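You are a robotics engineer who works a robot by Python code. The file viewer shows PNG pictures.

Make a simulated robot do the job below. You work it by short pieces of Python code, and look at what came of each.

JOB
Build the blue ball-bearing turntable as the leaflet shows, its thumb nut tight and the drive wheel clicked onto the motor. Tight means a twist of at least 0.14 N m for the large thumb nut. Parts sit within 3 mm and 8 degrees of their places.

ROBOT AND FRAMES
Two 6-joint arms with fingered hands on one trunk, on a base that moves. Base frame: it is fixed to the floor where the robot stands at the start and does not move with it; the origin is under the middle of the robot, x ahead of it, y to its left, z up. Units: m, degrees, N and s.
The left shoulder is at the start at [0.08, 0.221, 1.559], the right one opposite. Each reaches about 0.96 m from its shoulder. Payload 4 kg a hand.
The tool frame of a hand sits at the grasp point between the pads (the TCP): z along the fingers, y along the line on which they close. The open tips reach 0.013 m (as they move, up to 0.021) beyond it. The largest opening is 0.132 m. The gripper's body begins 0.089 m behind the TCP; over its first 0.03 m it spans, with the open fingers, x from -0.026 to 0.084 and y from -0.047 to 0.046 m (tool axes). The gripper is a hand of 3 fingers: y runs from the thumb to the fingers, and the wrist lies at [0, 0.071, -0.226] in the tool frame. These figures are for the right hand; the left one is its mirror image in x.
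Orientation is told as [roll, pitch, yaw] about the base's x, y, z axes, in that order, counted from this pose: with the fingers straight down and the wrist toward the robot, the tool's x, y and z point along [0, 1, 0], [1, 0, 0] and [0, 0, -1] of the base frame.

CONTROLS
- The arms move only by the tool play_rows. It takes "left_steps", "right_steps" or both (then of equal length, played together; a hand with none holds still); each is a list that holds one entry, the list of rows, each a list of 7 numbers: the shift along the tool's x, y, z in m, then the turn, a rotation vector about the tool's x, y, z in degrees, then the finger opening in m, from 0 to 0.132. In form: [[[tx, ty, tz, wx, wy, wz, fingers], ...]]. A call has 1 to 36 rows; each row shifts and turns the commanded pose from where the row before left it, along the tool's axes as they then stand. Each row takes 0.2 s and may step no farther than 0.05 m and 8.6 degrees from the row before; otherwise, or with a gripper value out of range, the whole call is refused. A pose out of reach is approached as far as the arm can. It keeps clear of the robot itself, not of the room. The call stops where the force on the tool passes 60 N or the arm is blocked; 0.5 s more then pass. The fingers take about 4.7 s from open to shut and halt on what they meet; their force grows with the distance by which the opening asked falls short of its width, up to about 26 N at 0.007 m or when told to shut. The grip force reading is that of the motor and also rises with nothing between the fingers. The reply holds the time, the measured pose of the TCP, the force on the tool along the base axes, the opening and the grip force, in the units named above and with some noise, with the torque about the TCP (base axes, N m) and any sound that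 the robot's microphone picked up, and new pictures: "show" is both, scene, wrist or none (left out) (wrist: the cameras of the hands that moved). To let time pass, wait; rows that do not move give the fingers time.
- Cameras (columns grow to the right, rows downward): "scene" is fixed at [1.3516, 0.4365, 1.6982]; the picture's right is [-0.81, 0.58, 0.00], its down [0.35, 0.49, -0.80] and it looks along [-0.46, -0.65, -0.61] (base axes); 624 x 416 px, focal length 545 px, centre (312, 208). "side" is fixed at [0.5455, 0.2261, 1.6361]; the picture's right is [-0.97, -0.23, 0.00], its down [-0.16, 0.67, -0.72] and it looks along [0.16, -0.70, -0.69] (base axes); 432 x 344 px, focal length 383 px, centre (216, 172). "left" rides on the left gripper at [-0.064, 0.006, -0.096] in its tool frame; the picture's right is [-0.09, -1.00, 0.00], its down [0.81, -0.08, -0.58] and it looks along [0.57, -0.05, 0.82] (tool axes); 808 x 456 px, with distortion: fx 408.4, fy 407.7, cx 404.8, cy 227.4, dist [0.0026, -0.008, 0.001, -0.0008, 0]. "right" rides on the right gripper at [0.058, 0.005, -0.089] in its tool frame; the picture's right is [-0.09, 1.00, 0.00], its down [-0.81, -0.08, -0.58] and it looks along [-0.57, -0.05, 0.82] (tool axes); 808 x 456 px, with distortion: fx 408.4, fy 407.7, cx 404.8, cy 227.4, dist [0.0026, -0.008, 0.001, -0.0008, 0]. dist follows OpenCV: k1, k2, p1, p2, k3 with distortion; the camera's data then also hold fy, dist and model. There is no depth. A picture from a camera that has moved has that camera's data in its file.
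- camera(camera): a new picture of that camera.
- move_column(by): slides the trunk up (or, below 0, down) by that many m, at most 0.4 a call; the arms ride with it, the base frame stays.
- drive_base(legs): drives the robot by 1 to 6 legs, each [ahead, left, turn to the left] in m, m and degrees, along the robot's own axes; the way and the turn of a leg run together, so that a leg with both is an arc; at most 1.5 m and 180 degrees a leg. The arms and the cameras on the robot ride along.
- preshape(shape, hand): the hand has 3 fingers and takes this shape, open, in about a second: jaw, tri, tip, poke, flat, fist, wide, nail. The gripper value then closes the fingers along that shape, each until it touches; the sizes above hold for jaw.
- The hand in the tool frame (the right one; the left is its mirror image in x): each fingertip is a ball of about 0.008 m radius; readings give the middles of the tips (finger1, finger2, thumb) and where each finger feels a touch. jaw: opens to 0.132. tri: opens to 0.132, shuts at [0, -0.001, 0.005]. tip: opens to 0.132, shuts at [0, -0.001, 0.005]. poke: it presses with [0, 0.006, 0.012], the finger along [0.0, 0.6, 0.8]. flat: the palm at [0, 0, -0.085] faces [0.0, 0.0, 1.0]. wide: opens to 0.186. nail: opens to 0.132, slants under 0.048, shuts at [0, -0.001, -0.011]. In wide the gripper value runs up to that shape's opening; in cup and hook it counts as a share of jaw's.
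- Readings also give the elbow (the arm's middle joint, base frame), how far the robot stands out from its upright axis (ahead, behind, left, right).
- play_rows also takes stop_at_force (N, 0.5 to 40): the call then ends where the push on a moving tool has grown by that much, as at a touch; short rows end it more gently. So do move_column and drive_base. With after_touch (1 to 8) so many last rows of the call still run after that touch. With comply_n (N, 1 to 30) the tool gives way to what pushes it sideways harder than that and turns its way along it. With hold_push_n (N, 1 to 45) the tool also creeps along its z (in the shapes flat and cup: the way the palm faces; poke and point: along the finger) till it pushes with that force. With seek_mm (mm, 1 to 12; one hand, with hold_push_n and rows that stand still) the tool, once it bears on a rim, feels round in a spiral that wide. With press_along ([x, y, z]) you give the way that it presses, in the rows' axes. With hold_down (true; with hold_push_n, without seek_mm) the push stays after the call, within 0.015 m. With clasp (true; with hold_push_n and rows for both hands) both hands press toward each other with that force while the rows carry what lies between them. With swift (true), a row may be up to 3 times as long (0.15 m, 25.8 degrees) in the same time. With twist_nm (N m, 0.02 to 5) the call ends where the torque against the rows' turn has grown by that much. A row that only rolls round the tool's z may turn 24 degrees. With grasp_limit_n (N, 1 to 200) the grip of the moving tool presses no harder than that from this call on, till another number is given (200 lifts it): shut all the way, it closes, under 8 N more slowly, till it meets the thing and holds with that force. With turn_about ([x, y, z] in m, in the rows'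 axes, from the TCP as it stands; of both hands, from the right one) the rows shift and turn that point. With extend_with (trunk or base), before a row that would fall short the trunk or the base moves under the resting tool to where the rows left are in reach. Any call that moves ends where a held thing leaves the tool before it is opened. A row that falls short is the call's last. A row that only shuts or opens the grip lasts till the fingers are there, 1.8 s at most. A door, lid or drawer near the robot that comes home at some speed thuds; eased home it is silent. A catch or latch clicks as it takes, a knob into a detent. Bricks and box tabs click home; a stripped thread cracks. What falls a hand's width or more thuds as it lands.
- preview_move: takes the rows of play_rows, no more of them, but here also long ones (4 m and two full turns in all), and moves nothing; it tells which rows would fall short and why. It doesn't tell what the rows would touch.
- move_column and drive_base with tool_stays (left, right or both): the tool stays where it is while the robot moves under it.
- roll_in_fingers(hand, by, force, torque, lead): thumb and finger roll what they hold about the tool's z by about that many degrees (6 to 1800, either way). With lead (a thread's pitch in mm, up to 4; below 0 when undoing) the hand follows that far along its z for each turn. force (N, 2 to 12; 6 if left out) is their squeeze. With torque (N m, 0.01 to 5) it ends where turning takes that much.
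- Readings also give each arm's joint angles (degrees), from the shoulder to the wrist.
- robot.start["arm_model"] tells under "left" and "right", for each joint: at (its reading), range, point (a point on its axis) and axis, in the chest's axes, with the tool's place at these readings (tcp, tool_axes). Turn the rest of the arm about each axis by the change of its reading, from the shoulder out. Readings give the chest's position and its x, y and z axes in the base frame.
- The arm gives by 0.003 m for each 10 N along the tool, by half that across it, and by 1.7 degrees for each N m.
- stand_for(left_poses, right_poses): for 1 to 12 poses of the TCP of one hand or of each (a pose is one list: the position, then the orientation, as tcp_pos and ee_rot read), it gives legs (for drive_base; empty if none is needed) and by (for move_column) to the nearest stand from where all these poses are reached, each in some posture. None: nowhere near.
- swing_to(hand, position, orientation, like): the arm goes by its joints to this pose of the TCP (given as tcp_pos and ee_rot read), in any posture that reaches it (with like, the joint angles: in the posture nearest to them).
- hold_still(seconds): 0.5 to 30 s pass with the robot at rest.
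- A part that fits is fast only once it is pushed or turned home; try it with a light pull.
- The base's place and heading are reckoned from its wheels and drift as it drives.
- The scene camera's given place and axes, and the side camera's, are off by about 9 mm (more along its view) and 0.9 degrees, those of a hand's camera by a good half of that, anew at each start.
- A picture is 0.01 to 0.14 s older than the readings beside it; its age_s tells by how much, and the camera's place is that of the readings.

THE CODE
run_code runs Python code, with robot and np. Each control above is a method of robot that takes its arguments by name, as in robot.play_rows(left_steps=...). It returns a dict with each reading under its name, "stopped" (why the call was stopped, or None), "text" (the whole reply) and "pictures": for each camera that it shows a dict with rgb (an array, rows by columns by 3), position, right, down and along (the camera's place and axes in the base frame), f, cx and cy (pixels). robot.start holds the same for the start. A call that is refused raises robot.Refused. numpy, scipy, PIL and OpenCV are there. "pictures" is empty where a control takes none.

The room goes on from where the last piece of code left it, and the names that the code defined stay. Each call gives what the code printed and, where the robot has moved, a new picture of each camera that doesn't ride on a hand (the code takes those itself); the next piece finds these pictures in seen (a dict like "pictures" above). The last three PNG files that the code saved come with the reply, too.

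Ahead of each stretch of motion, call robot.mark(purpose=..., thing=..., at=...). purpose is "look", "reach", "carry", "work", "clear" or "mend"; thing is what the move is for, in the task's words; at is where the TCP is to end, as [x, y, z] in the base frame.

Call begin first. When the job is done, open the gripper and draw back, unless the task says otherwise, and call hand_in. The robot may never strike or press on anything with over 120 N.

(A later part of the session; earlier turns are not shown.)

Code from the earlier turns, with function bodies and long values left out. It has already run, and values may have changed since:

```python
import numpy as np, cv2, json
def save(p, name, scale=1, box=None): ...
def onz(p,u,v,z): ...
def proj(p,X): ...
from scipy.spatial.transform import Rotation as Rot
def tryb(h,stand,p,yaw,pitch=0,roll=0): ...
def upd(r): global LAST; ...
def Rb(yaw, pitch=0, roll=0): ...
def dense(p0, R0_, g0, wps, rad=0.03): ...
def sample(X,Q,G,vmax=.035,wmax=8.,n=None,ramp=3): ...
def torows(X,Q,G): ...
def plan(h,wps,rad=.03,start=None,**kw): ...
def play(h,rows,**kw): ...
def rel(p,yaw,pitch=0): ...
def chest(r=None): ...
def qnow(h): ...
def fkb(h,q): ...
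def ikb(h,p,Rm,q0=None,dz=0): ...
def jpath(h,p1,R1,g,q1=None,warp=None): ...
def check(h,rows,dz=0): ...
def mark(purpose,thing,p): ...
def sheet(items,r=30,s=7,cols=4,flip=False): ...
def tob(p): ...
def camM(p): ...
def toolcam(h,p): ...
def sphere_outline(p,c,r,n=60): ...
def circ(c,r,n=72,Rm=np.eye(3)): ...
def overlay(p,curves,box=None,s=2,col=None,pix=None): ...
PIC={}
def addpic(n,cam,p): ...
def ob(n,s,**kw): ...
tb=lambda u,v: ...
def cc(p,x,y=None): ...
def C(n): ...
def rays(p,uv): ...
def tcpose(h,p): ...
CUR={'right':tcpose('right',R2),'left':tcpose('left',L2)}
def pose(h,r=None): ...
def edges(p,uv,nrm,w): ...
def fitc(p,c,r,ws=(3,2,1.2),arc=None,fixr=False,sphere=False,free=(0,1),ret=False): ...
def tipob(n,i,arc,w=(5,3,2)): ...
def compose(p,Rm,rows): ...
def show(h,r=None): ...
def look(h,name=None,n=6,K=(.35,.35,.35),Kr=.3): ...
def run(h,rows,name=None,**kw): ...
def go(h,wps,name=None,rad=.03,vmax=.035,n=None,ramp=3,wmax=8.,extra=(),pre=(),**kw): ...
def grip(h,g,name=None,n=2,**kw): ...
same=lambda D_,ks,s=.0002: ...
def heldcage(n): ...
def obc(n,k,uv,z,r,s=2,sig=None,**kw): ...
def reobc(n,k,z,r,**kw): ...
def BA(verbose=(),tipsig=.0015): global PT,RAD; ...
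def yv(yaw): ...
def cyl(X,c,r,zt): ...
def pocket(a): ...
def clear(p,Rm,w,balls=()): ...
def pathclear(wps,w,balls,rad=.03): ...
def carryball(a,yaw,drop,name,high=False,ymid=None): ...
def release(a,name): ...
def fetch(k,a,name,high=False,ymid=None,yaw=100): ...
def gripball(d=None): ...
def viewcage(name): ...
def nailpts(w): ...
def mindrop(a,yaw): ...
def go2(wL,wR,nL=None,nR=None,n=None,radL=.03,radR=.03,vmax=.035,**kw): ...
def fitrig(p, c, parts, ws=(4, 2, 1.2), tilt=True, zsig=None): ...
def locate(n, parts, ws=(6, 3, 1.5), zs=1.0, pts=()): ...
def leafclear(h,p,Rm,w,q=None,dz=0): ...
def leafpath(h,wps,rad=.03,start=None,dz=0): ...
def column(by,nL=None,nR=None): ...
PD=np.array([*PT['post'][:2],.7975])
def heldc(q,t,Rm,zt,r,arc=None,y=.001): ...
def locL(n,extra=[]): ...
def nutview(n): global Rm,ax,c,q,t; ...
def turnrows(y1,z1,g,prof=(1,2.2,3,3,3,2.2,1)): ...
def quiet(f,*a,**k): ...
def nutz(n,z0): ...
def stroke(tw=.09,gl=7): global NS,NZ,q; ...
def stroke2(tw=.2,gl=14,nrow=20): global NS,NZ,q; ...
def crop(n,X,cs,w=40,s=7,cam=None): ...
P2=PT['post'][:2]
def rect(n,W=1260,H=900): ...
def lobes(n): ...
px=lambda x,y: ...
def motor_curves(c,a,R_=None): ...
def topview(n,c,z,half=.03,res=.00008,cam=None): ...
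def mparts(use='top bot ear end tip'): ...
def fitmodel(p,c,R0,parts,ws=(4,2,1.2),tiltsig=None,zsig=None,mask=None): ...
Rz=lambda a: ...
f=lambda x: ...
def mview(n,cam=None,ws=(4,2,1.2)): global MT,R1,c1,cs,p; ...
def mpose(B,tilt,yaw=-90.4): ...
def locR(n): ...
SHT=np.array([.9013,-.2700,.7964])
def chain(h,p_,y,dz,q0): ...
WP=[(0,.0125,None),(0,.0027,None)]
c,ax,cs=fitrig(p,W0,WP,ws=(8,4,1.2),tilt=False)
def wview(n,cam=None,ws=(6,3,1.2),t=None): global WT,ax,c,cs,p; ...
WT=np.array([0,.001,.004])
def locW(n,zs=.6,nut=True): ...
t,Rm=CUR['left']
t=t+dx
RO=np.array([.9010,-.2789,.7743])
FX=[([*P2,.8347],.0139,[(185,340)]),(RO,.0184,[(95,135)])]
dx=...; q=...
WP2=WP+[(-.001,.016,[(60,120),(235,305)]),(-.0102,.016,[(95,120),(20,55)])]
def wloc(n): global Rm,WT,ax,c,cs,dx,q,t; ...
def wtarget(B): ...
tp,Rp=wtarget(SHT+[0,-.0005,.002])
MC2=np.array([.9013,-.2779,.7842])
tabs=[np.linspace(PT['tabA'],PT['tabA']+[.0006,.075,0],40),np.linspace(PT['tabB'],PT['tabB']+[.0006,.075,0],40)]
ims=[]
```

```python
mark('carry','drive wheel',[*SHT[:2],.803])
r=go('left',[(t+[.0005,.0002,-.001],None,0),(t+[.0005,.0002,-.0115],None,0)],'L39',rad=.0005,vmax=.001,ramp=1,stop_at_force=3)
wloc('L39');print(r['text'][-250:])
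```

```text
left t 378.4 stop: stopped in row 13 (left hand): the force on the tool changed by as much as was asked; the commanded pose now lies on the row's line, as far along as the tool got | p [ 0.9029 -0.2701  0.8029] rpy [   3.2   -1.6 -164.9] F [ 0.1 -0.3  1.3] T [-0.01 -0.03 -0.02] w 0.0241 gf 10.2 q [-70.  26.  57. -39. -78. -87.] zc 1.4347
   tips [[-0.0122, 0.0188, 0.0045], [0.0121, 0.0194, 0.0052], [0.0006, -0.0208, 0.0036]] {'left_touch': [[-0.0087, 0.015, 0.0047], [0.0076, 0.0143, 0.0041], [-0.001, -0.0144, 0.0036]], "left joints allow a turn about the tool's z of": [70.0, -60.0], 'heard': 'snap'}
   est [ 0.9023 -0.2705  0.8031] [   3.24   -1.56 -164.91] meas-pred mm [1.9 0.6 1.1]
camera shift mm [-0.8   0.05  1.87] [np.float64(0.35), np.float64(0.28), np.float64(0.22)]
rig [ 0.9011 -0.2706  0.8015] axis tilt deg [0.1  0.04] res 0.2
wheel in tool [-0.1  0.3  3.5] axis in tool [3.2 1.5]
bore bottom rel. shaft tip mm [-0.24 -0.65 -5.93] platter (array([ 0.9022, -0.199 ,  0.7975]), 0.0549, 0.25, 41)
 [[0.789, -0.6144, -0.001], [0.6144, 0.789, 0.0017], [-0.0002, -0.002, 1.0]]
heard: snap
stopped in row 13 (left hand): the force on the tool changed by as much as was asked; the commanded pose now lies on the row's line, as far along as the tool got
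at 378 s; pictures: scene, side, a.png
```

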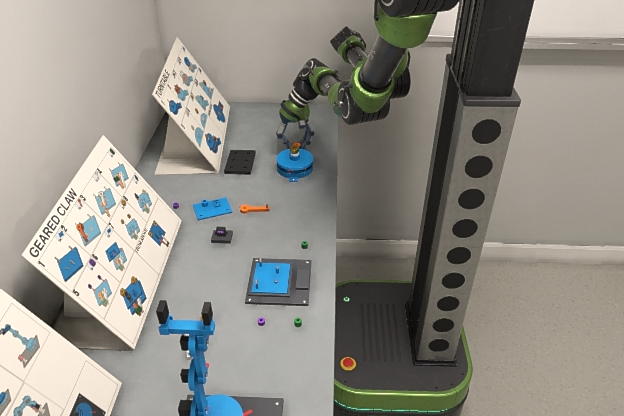

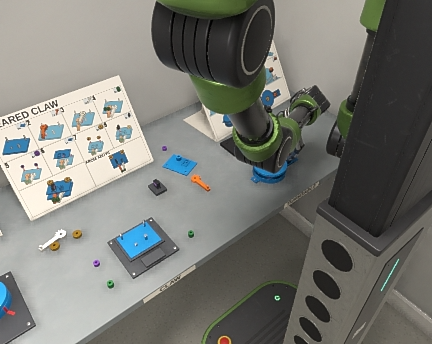

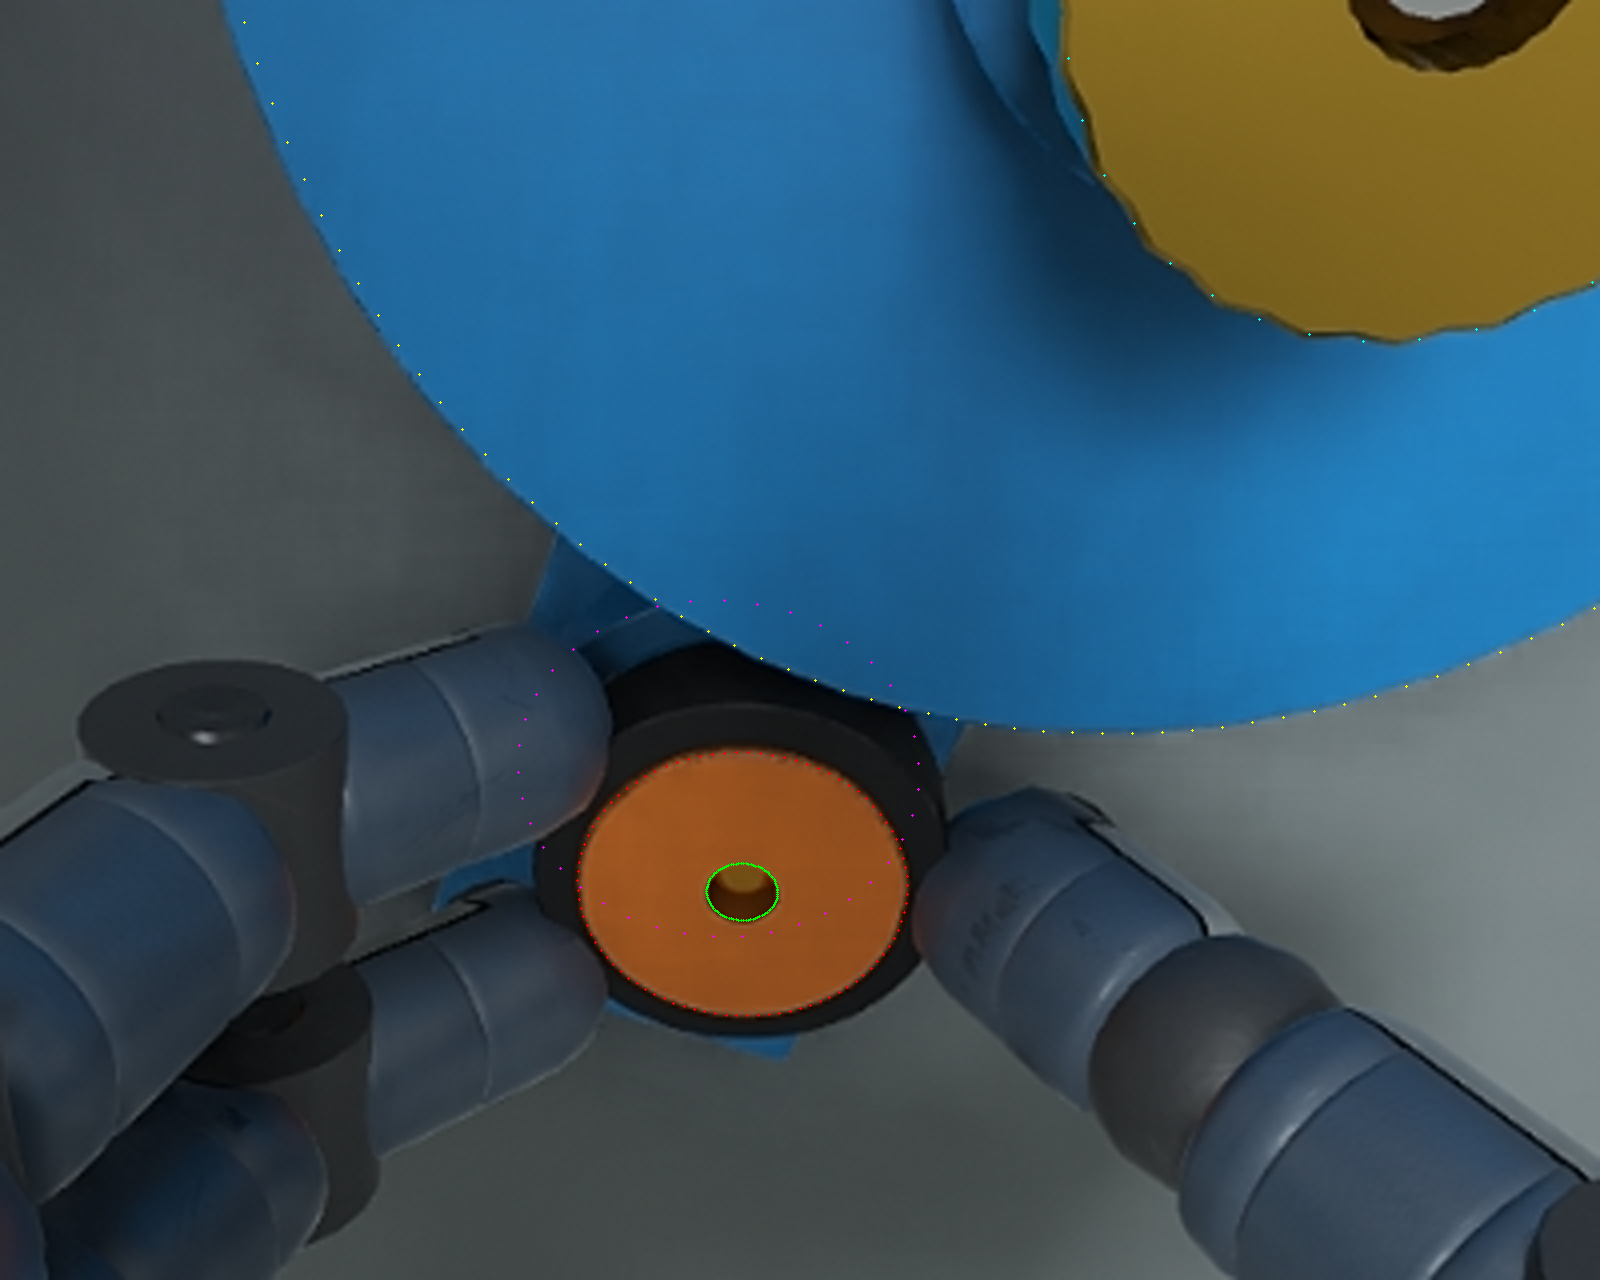

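```python
mark('work','drive wheel',[*SHT[:2],.803])
dn=[float(x) for x in Rm.T@[0,0,-1]]
r=run('left',[[0,0,0,0,0,0,0]]*6,'L40',hold_push_n=8,press_along=dn,grasp_limit_n=13)
wloc('L40');print(r['text'][-250:])
save(np.hstack([overlay(C(n),[],(340,140,470,275),6) for n in('L39','L40')]),'a.png')
```

```text
left t 379.7 stop: None | p [ 0.9029 -0.271   0.8022] rpy [   3.3   -1.6 -164.9] F [0.6 0.4 6.6] T [ 0.01  0.02 -0.02] w 0.0247 gf 13.2 q [-70.  26.  56. -39. -78. -87.] zc 1.4336
   tips [[-0.0118, 0.0207, 0.0046], [0.0121, 0.0194, 0.0052], [0.0006, -0.0208, 0.0036]] {'left_mean force': [0.75, 0.37, 5.74], 'left_touch': [[-0.0093, 0.0148, 0.0054], [0.0083, 0.0139, 0.0038], [-0.001, -0.015, 0.0039]], 'right_mean force': [0.11, -0.03, -0.04], "left joints allow a turn about the tool's z of": [70.0, -60.0]}
   est [ 0.9019 -0.2707  0.8024] [   3.26   -1.57 -164.9 ] meas-pred mm [ 1.4 -0.7 -2.5]
camera shift mm [-0.63  0.25  1.51] [np.float64(0.32), np.float64(0.17), np.float64(0.31)]
rig [ 0.9007 -0.2706  0.8015] axis tilt deg [-0.42  0.16] res 0.22
wheel in tool [-0.2  0.6  2.4] axis in tool [3.  1.9]
bore bottom rel. shaft tip mm [-0.56 -0.62 -5.88] platter (array([ 0.9021, -0.1991,  0.7975]), 0.0549, 0.35, 38)
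left (down, up): [-0.687, 0.153]
robot x, y, heading: [0.4565, -0.3542, -37.8]
stands out: [0.392, 0.29, 0.313, 0.577]
chest position: [0.4518, -0.3561, 1.4336]
chest axes: [[0.789, -0.6144, -0.0007], [0.6144, 0.789, 0.0013], [-0.0003, -0.0014, 1.0]]
at 380 s; pictures: scene, side, a.png
```

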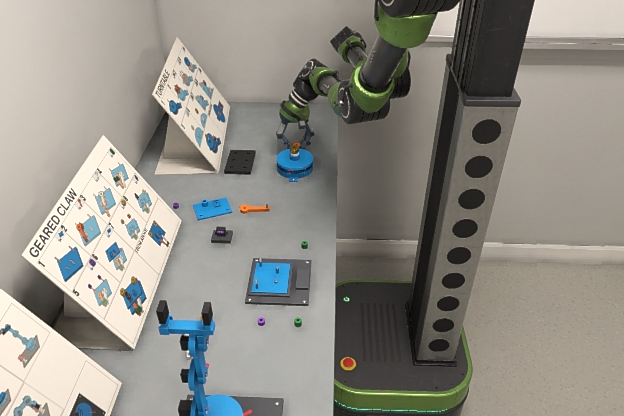

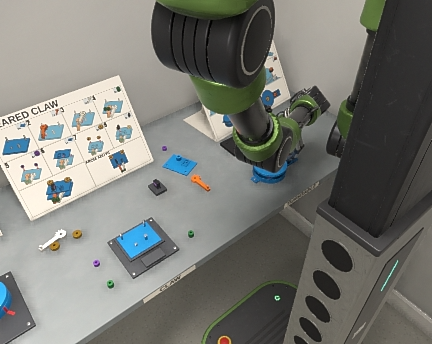

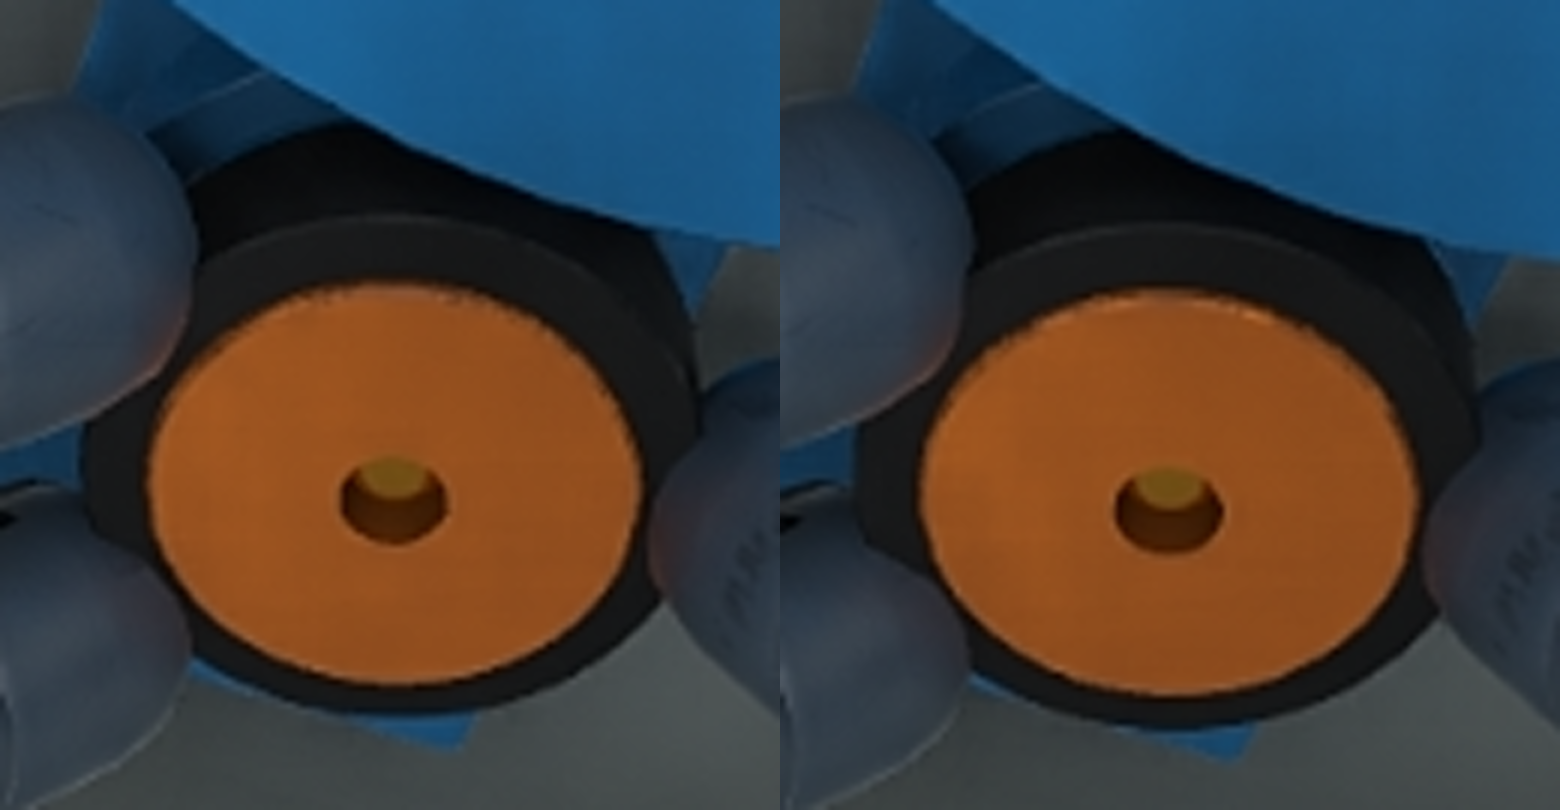

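```python
r=go('left',[(t+[0,0,.0055],None,0)],'L41',vmax=.0012,ramp=1,extra=[0,0,0],stop_at_force=10)
wloc('L41');print(r['text'][-150:])
save(np.hstack([overlay(C(n),[],(340,140,470,275),6) for n in('L40','L41')]),'a.png')
```

```text
left t 381.7 stop: None | p [ 0.9018 -0.2696  0.8041] rpy [   3.2   -1.7 -164.9] F [-0.3  0.1 -0.6] T [-0.03  0.   -0.01] w 0.0239 gf 8.8 q [-70.  26.  57. -39. -79. -87.] zc 1.4343
   tips [[-0.0125, 0.02, 0.0056], [0.0121, 0.0194, 0.0052], [0.0006, -0.0208, 0.0036]] {'left_mean force': [-0.32, 0.39, -0.73], 'left_touch': [[-0.0093, 0.0153, 0.0054], [0.0083, 0.0153, 0.0051], [-0.001, -0.0135, 0.0039]], 'right_mean force': [-0.31, 0.09, -0.08], "left joints allow a turn about the tool's z of": [70.0, -60.0]}
   est [ 0.9017 -0.2703  0.8038] [   3.24   -1.6  -164.89] meas-pred mm [ 1.1  0.4 -5.7]
camera shift mm [-0.51 -0.01  1.84] [np.float64(0.43), np.float64(0.2), np.float64(0.23)]
rig [ 0.9003 -0.2704  0.802 ] axis tilt deg [-1.37 -0.16] res 0.19
wheel in tool [-0.3  0.8  3.6] axis in tool [3. 3.]
bore bottom rel. shaft tip mm [-0.73 -0.39 -5.37] platter (array([ 0.9022, -0.1989,  0.7975]), 0.0549, 0.21, 41)
 0.29, 0.312, 0.577]
chest position: [0.4525, -0.3561, 1.4343]
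chest axes: [[0.789, -0.6144, -0.001], [0.6144, 0.789, 0.0017], [-0.0003, -0.002, 1.0]]
at 382 s; pictures: scene, side, a.png
```

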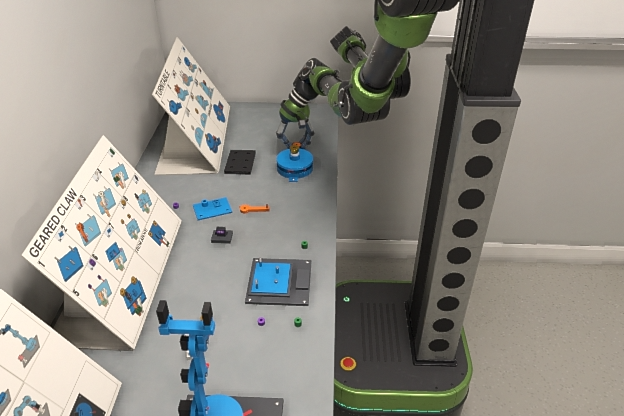

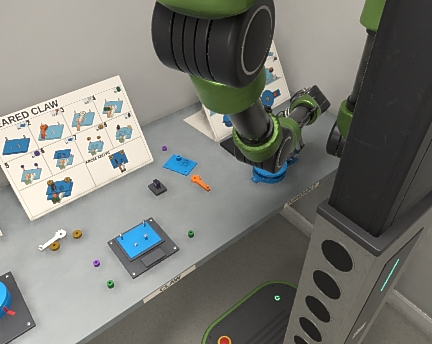

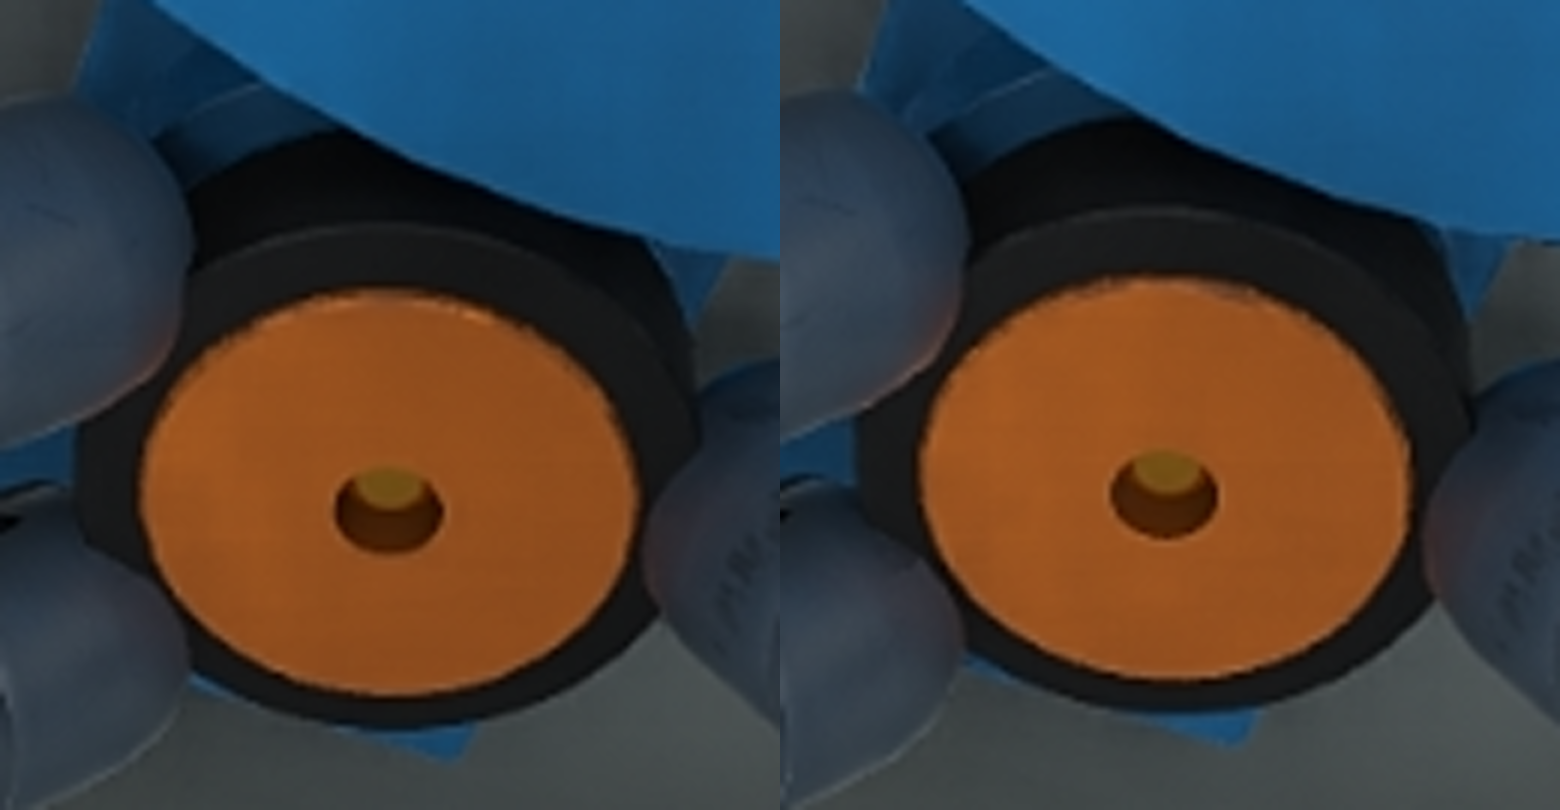

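```python
r=go('left',[(t+[.0003,0,.0025],None,0)],'L42',vmax=.0012,ramp=1,extra=[0,0],stop_at_force=3)
wloc('L42');print(r['text'][-150:])
save(np.hstack([overlay(C(n),[],(340,140,470,275),6) for n in('L41','L42')]),'a.png')
```

```text
left t 383.1 stop: None | p [ 0.9037 -0.2717  0.8055] rpy [   3.2   -1.7 -164.9] F [-0.3 -0.5 -1.4] T [0.02 0.04 0.03] w 0.0239 gf 8.8 q [-70.  26.  58. -39. -79. -88.] zc 1.4343
   tips [[-0.0125, 0.02, 0.0056], [0.0121, 0.0194, 0.0052], [0.0006, -0.0208, 0.0036]] {'left_mean force': [-0.12, 0.48, -0.49], 'left_touch': [[-0.0097, 0.0155, 0.006], [0.0079, 0.0151, 0.0048], [-0.0009, -0.0145, 0.0043]], 'right_mean force': [0.51, 0.18, 0.08], "left joints allow a turn about the tool's z of": [70.0, -60.0]}
   est [ 0.9037 -0.2707  0.806 ] [   3.23   -1.63 -164.9 ] meas-pred mm [ 2.2 -1.1 -2.1]
camera shift mm [-1.96  0.52  2.34] [np.float64(0.41), np.float64(0.25), np.float64(0.21)]
rig [ 0.9009 -0.2705  0.8045] axis tilt deg [-1.07 -0.47] res 0.19
wheel in tool [-0.2  0.8  3.8] axis in tool [3.4 2.8]
bore bottom rel. shaft tip mm [-0.18 -0.37 -2.86] platter (array([ 0.9021, -0.199 ,  0.7975]), 0.0549, 0.23, 40)
, 0.29, 0.312, 0.577]
chest position: [0.4524, -0.356, 1.4343]
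chest axes: [[0.789, -0.6144, -0.001], [0.6144, 0.789, 0.0018], [-0.0003, -0.002, 1.0]]
at 383 s; pictures: scene, side, a.png
```

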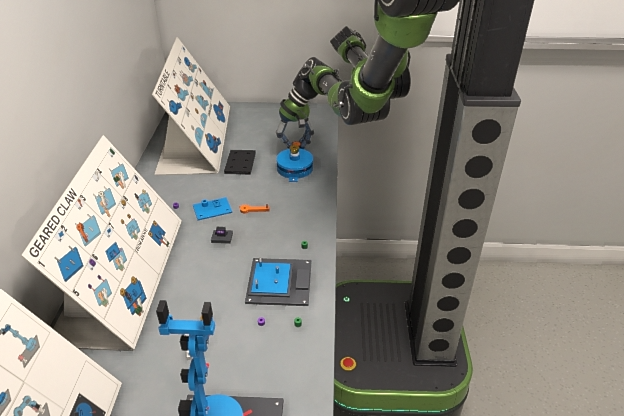

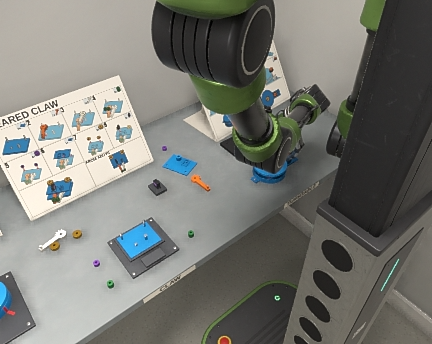

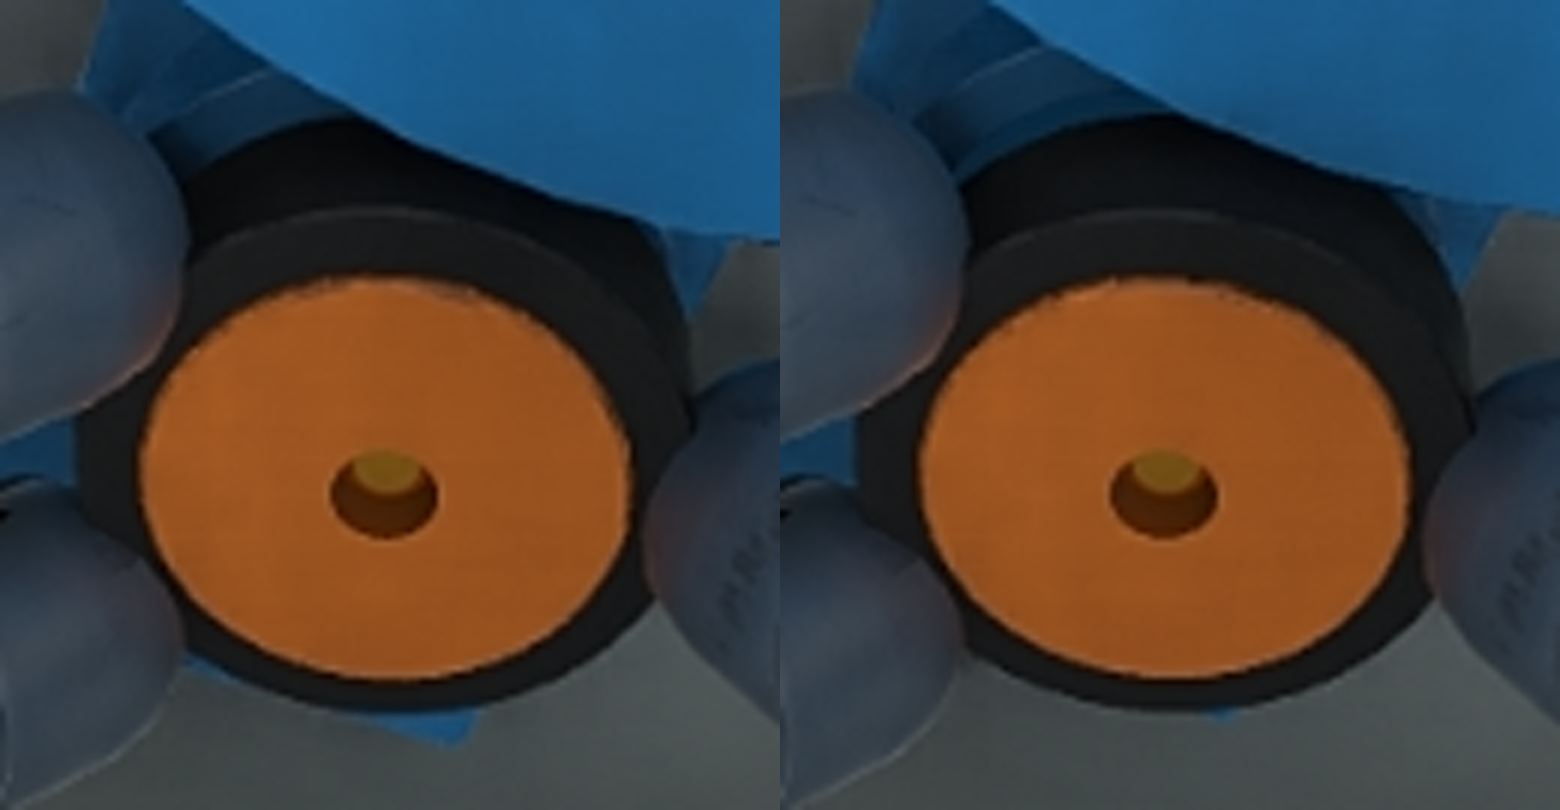

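```python
r=go('left',[(t+[.0004,0,-.0065],None,0)],'L43',vmax=.0012,ramp=1,stop_at_force=3.5)
wloc('L43')
if c[2]<.8022:
    mark('clear','drive wheel',[*SHT[:2],.87])
    r=run('left',[[0,0,0,0,0,0,.046],[0,0,0,0,0,0,.046]],'L44');wloc('L44');print(r['text'][-100:])
```

```text
left t 385.1 stop: stopped in row 7 (left hand): the force on the tool changed by as much as was asked; the commanded pose now lies on the row's line, as far along as the tool got | p [ 0.9041 -0.2708  0.8029] rpy [   3.2   -1.7 -164.9] F [-2.2  0.9  0.8] T [-0.03  0.04 -0.03] w 0.0244 gf 12.9 q [-70.  26.  57. -39. -78. -87.] zc 1.4343
   tips [[-0.0119, 0.0198, 0.0054], [0.0121, 0.0194, 0.0052], [0.0006, -0.0208, 0.0036]] {'left_touch': [[-0.0093, 0.015, 0.005], [0.0081, 0.0148, 0.005], [-0.0016, -0.0153, 0.0038]], "left joints allow a turn about the tool's z of": [70.0, -60.0]}
   est [ 0.9043 -0.2704  0.8031] [   3.24   -1.65 -164.9 ] meas-pred mm [ 2.1 -0.6  1.3]
camera shift mm [-1.45 -0.15  1.5 ] [np.float64(0.38), np.float64(0.51), np.float64(0.49)]
rig [ 0.9022 -0.2707  0.8012] axis tilt deg [ 0.62 -0.22] res 0.27
wheel in tool [-0.2  0.5  3.4] axis in tool [3.6 1.1]
bore bottom rel. shaft tip mm [ 0.8  -0.64 -6.19] platter (array([ 0.9022, -0.1988,  0.7975]), 0.0549, 0.17, 40)
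left t 386.4 stop: None | p [ 0.905  -0.2709  0.8032] rpy [   3.2   -1.7 -164.9] F [-0.7 -0.6  0. ] T [ 0.02  0.02 -0.03] w 0.0458 gf 0.2 q [-70.  26.  56. -39. -78. -87.] zc 1.4343
   tips [[-0.0124, 0.0311, 0.005], [0.0123, 0.0307, 0.0049], [0.0, -0.0326, 0.0032]] {'left_mean force': [-0.22, 0.82, 0.53], 'right_mean force': [0.17, 0.0, -0.06], "left joints allow a turn about the tool's z of": [70.0, -60.0]}
   est [ 0.9035 -0.2709  0.804 ] [   3.23   -1.63 -164.9 ] meas-pred mm [ 1.8 -0.9 -1.7]
camera shift mm [-1.09 -0.34  0.44] [np.float64(0.38), np.float64(0.21), np.float64(0.19)]
rig [ 0.9014 -0.27    0.8021] axis tilt deg [ 0.26 -0.29] res 0.2
wheel in tool [-1.6  0.6  2.3] axis in tool [3.6 1.5]
bore bottom rel. shaft tip mm [ 0.02  0.08 -5.32] platter (array([ 0.9022, -0.199 ,  0.7975]), 0.0549, 0.21, 38)
356, 1.4343]
chest axes: [[0.789, -0.6144, -0.001], [0.6144, 0.789, 0.0017], [-0.0003, -0.002, 1.0]]
at 386 s; pictures: scene, side, a.png
```

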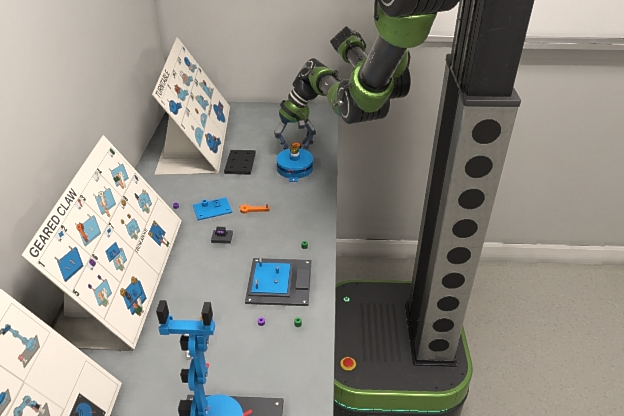

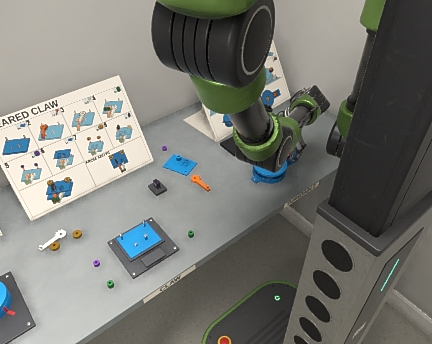

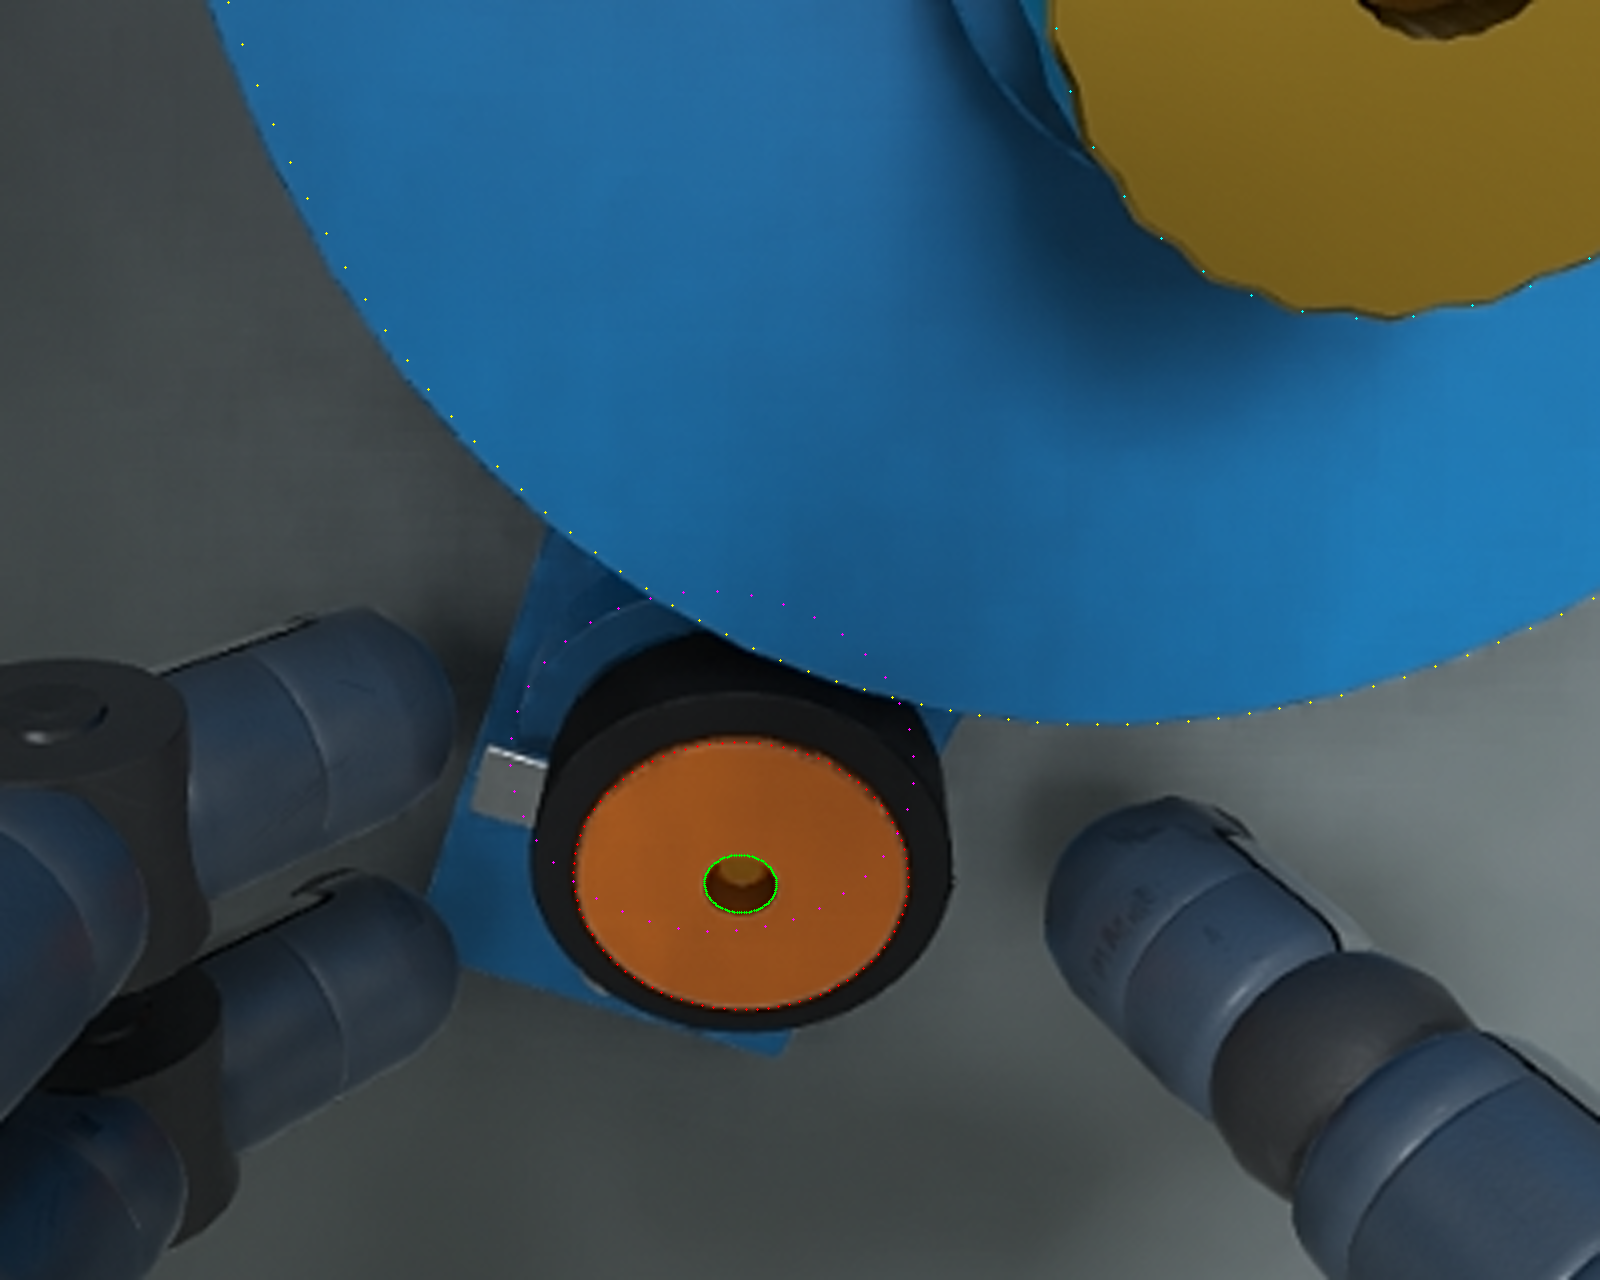

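```python
mark('clear','drive wheel',[.93,.01,.89])
t,Rm=CUR['left']
r=go('left',[(t+[0,0,.095],Rb(-165),.07),(np.array([.93,.01,.89]),Rb(-172),.10)],'L45',rad=.035,vmax=.03)
p=C('L45');save(p['rgb'],'a.png',1.5)
save(crop('L45',[.902,-.225,.795],[],w=95,s=5) if proj(p,np.array([.902,-.225,.795]))[1]<360 else overlay(p,[],(270,230,530,456),4),'b.png')
```

```text
left t 390.7 stop: None | p [0.9314 0.0108 0.8868] rpy [   0.1    0.2 -172.2] F [-0.1  0.1  0.8] T [ 0.03 -0.02  0.  ] w 0.1008 gf 0.1 q [ -48.  -11.  116.  -32.  -81. -127.] zc 1.4337
   tips [[-0.0127, 0.0579, 0.006], [0.0117, 0.0583, 0.0043], [0.0003, -0.058, 0.0038]] {"left joints allow a turn about the tool's z of": [40.0, -50.0]}
   est [0.9305 0.0103 0.887 ] [   0.03    0.06 -172.03] meas-pred mm [ 1.4  0.9 -3. ]
at 391 s; pictures: scene, side, a.png, b.png
```

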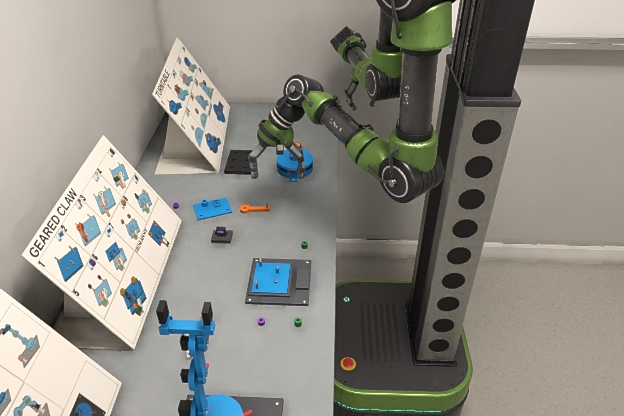

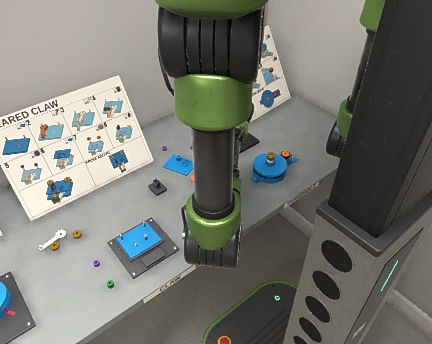

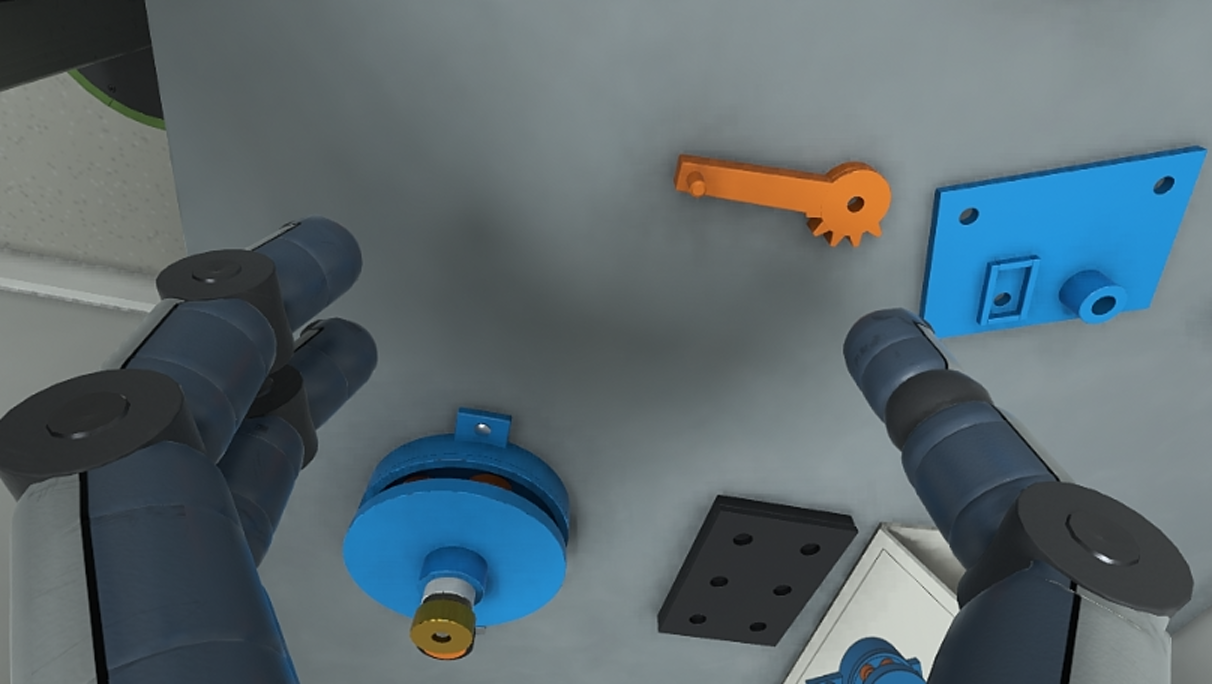

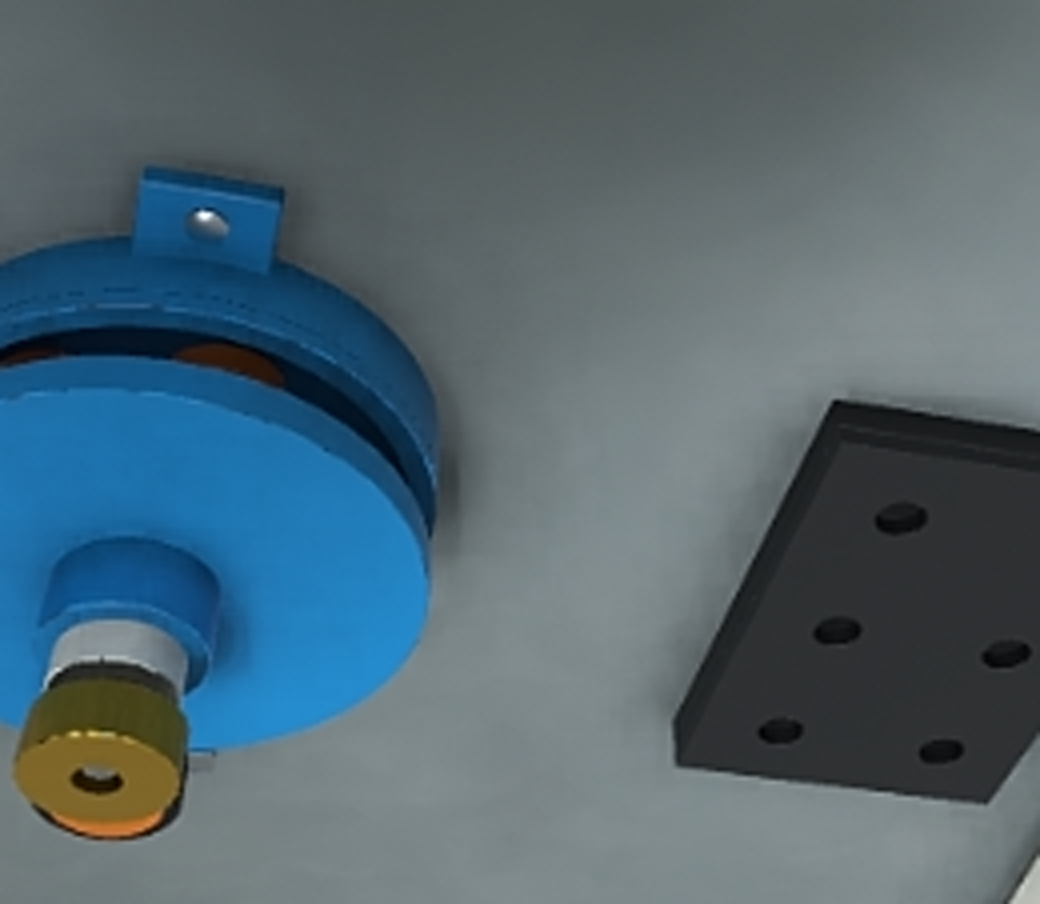

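```python
q,dx=locate('L45',[(PT['rim'],.05017,[(50,130)]),([*P2,.8347],.0139,[(30,200)]),(PD,.0549,[(30,235)])],ws=(4,2,1.2))
fitrig(q,PD,[(0,.0549,[(-40,235)])],zsig=.5)
print('nut',fitc(q,[*P2,.8347],.0139,arc=[(30,200)],fixr=True,free=(2,)))
q4,_d=locate('L44',FX+[(PD,.0549,[(170,200),(290,350)])],ws=(8,3,1.2),zs=.6)
e1=onz(q4,220+488/4-.5,748/4-.5,.7840);e2=onz(q4,220+471/4-.5,809/4-.5,.7840);em=(e1+e2)/2;wc=np.array([.9014,-.2702])
v_=em[:2]-wc;print('motor heading',round(np.degrees(np.arctan2(v_[1],v_[0]))-np.degrees(np.arctan2(-21,8)),1),'(seat gap -90.4)',np.linalg.norm(v_).round(4))
a=PIC['S']['rgb'][90:416,100:360];b=seen['scene']['rgb'][90:416,100:360]
save(np.hstack([a,b]),'a.png',3)
save(seen['side']['rgb'],'b.png',10,(235,135,315,200))
```

```text
camera shift mm [2.06 2.37 1.68] [np.float64(0.79), np.float64(0.4), np.float64(0.25)]
rig [ 0.9026 -0.1984  0.7978] axis tilt deg [0.22 0.24] res 0.17
nut (array([ 0.9026, -0.1988,  0.8344]), 0.0139, 0.25, 39)
camera shift mm [-1.09 -0.34  0.44] [np.float64(0.38), np.float64(0.21), np.float64(0.19)]
motor heading -84.4 (seat gap -90.4) 0.0228
at 391 s; pictures: a.png, b.png
```

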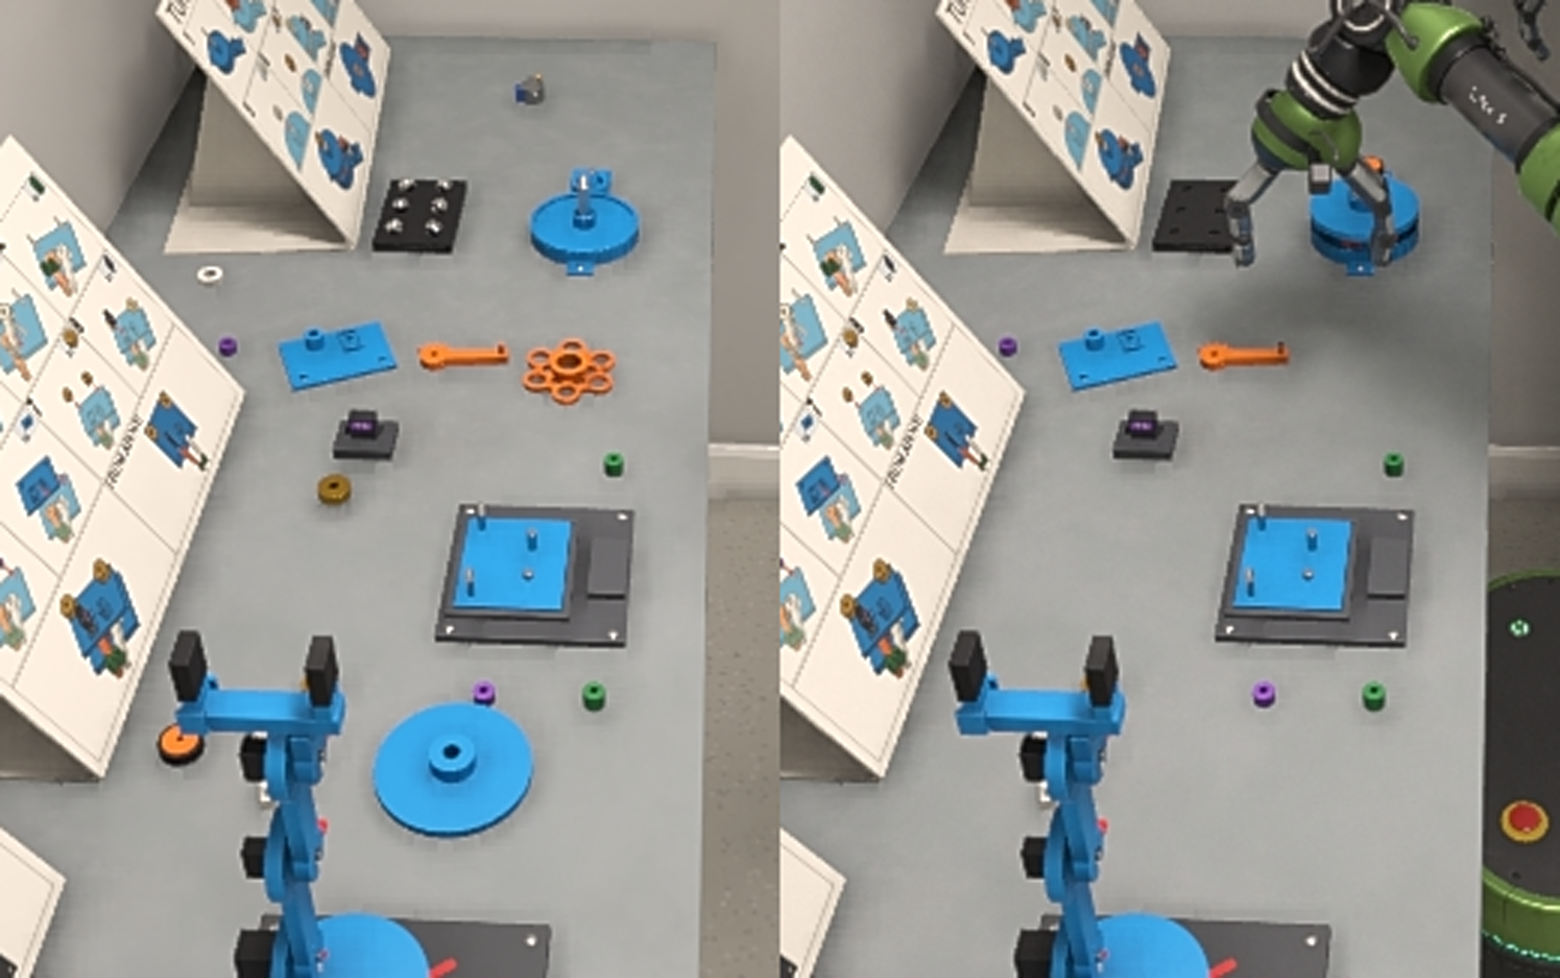

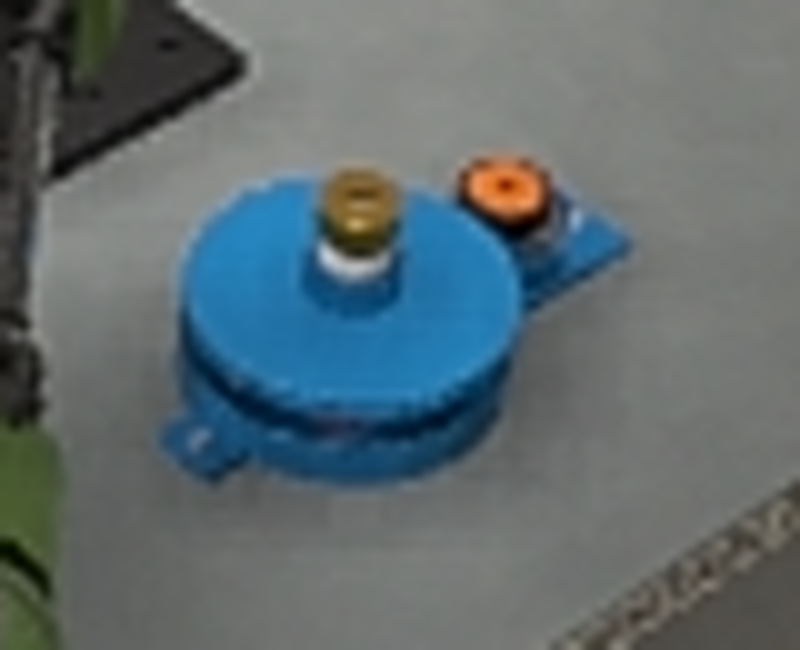

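```python
print(e1,e2)
g=lambda im:(255*(im/255.)**.6).astype(np.uint8)
q3,_d=locate('L34',FX+[(PD,.0549,[(170,200),(290,350)])],ws=(8,3,1.2),zs=.6)
save(np.hstack([g(topview('L34',MC2,.7840,cam=q3,res=.00012)),g(topview('L44',MC2,.7840,cam=q4,res=.00012)),g(topview('L45',MC2,.7840,cam=q,res=.00012))]),'a.png')
m_=motor_curves(MC2,-90.5)
save(g(np.array(overlay(q4,[m_[2],circ(RO,.0184,60)]+tabs,(320,160,380,220),16))),'b.png')
```

```text
[ 0.8809 -0.2771  0.784 ] [ 0.8811 -0.2836  0.784 ]
camera shift mm [-1.05  0.54  0.61] [np.float64(0.19), np.float64(0.2), np.float64(0.04)]
at 391 s; pictures: a.png, b.png
```

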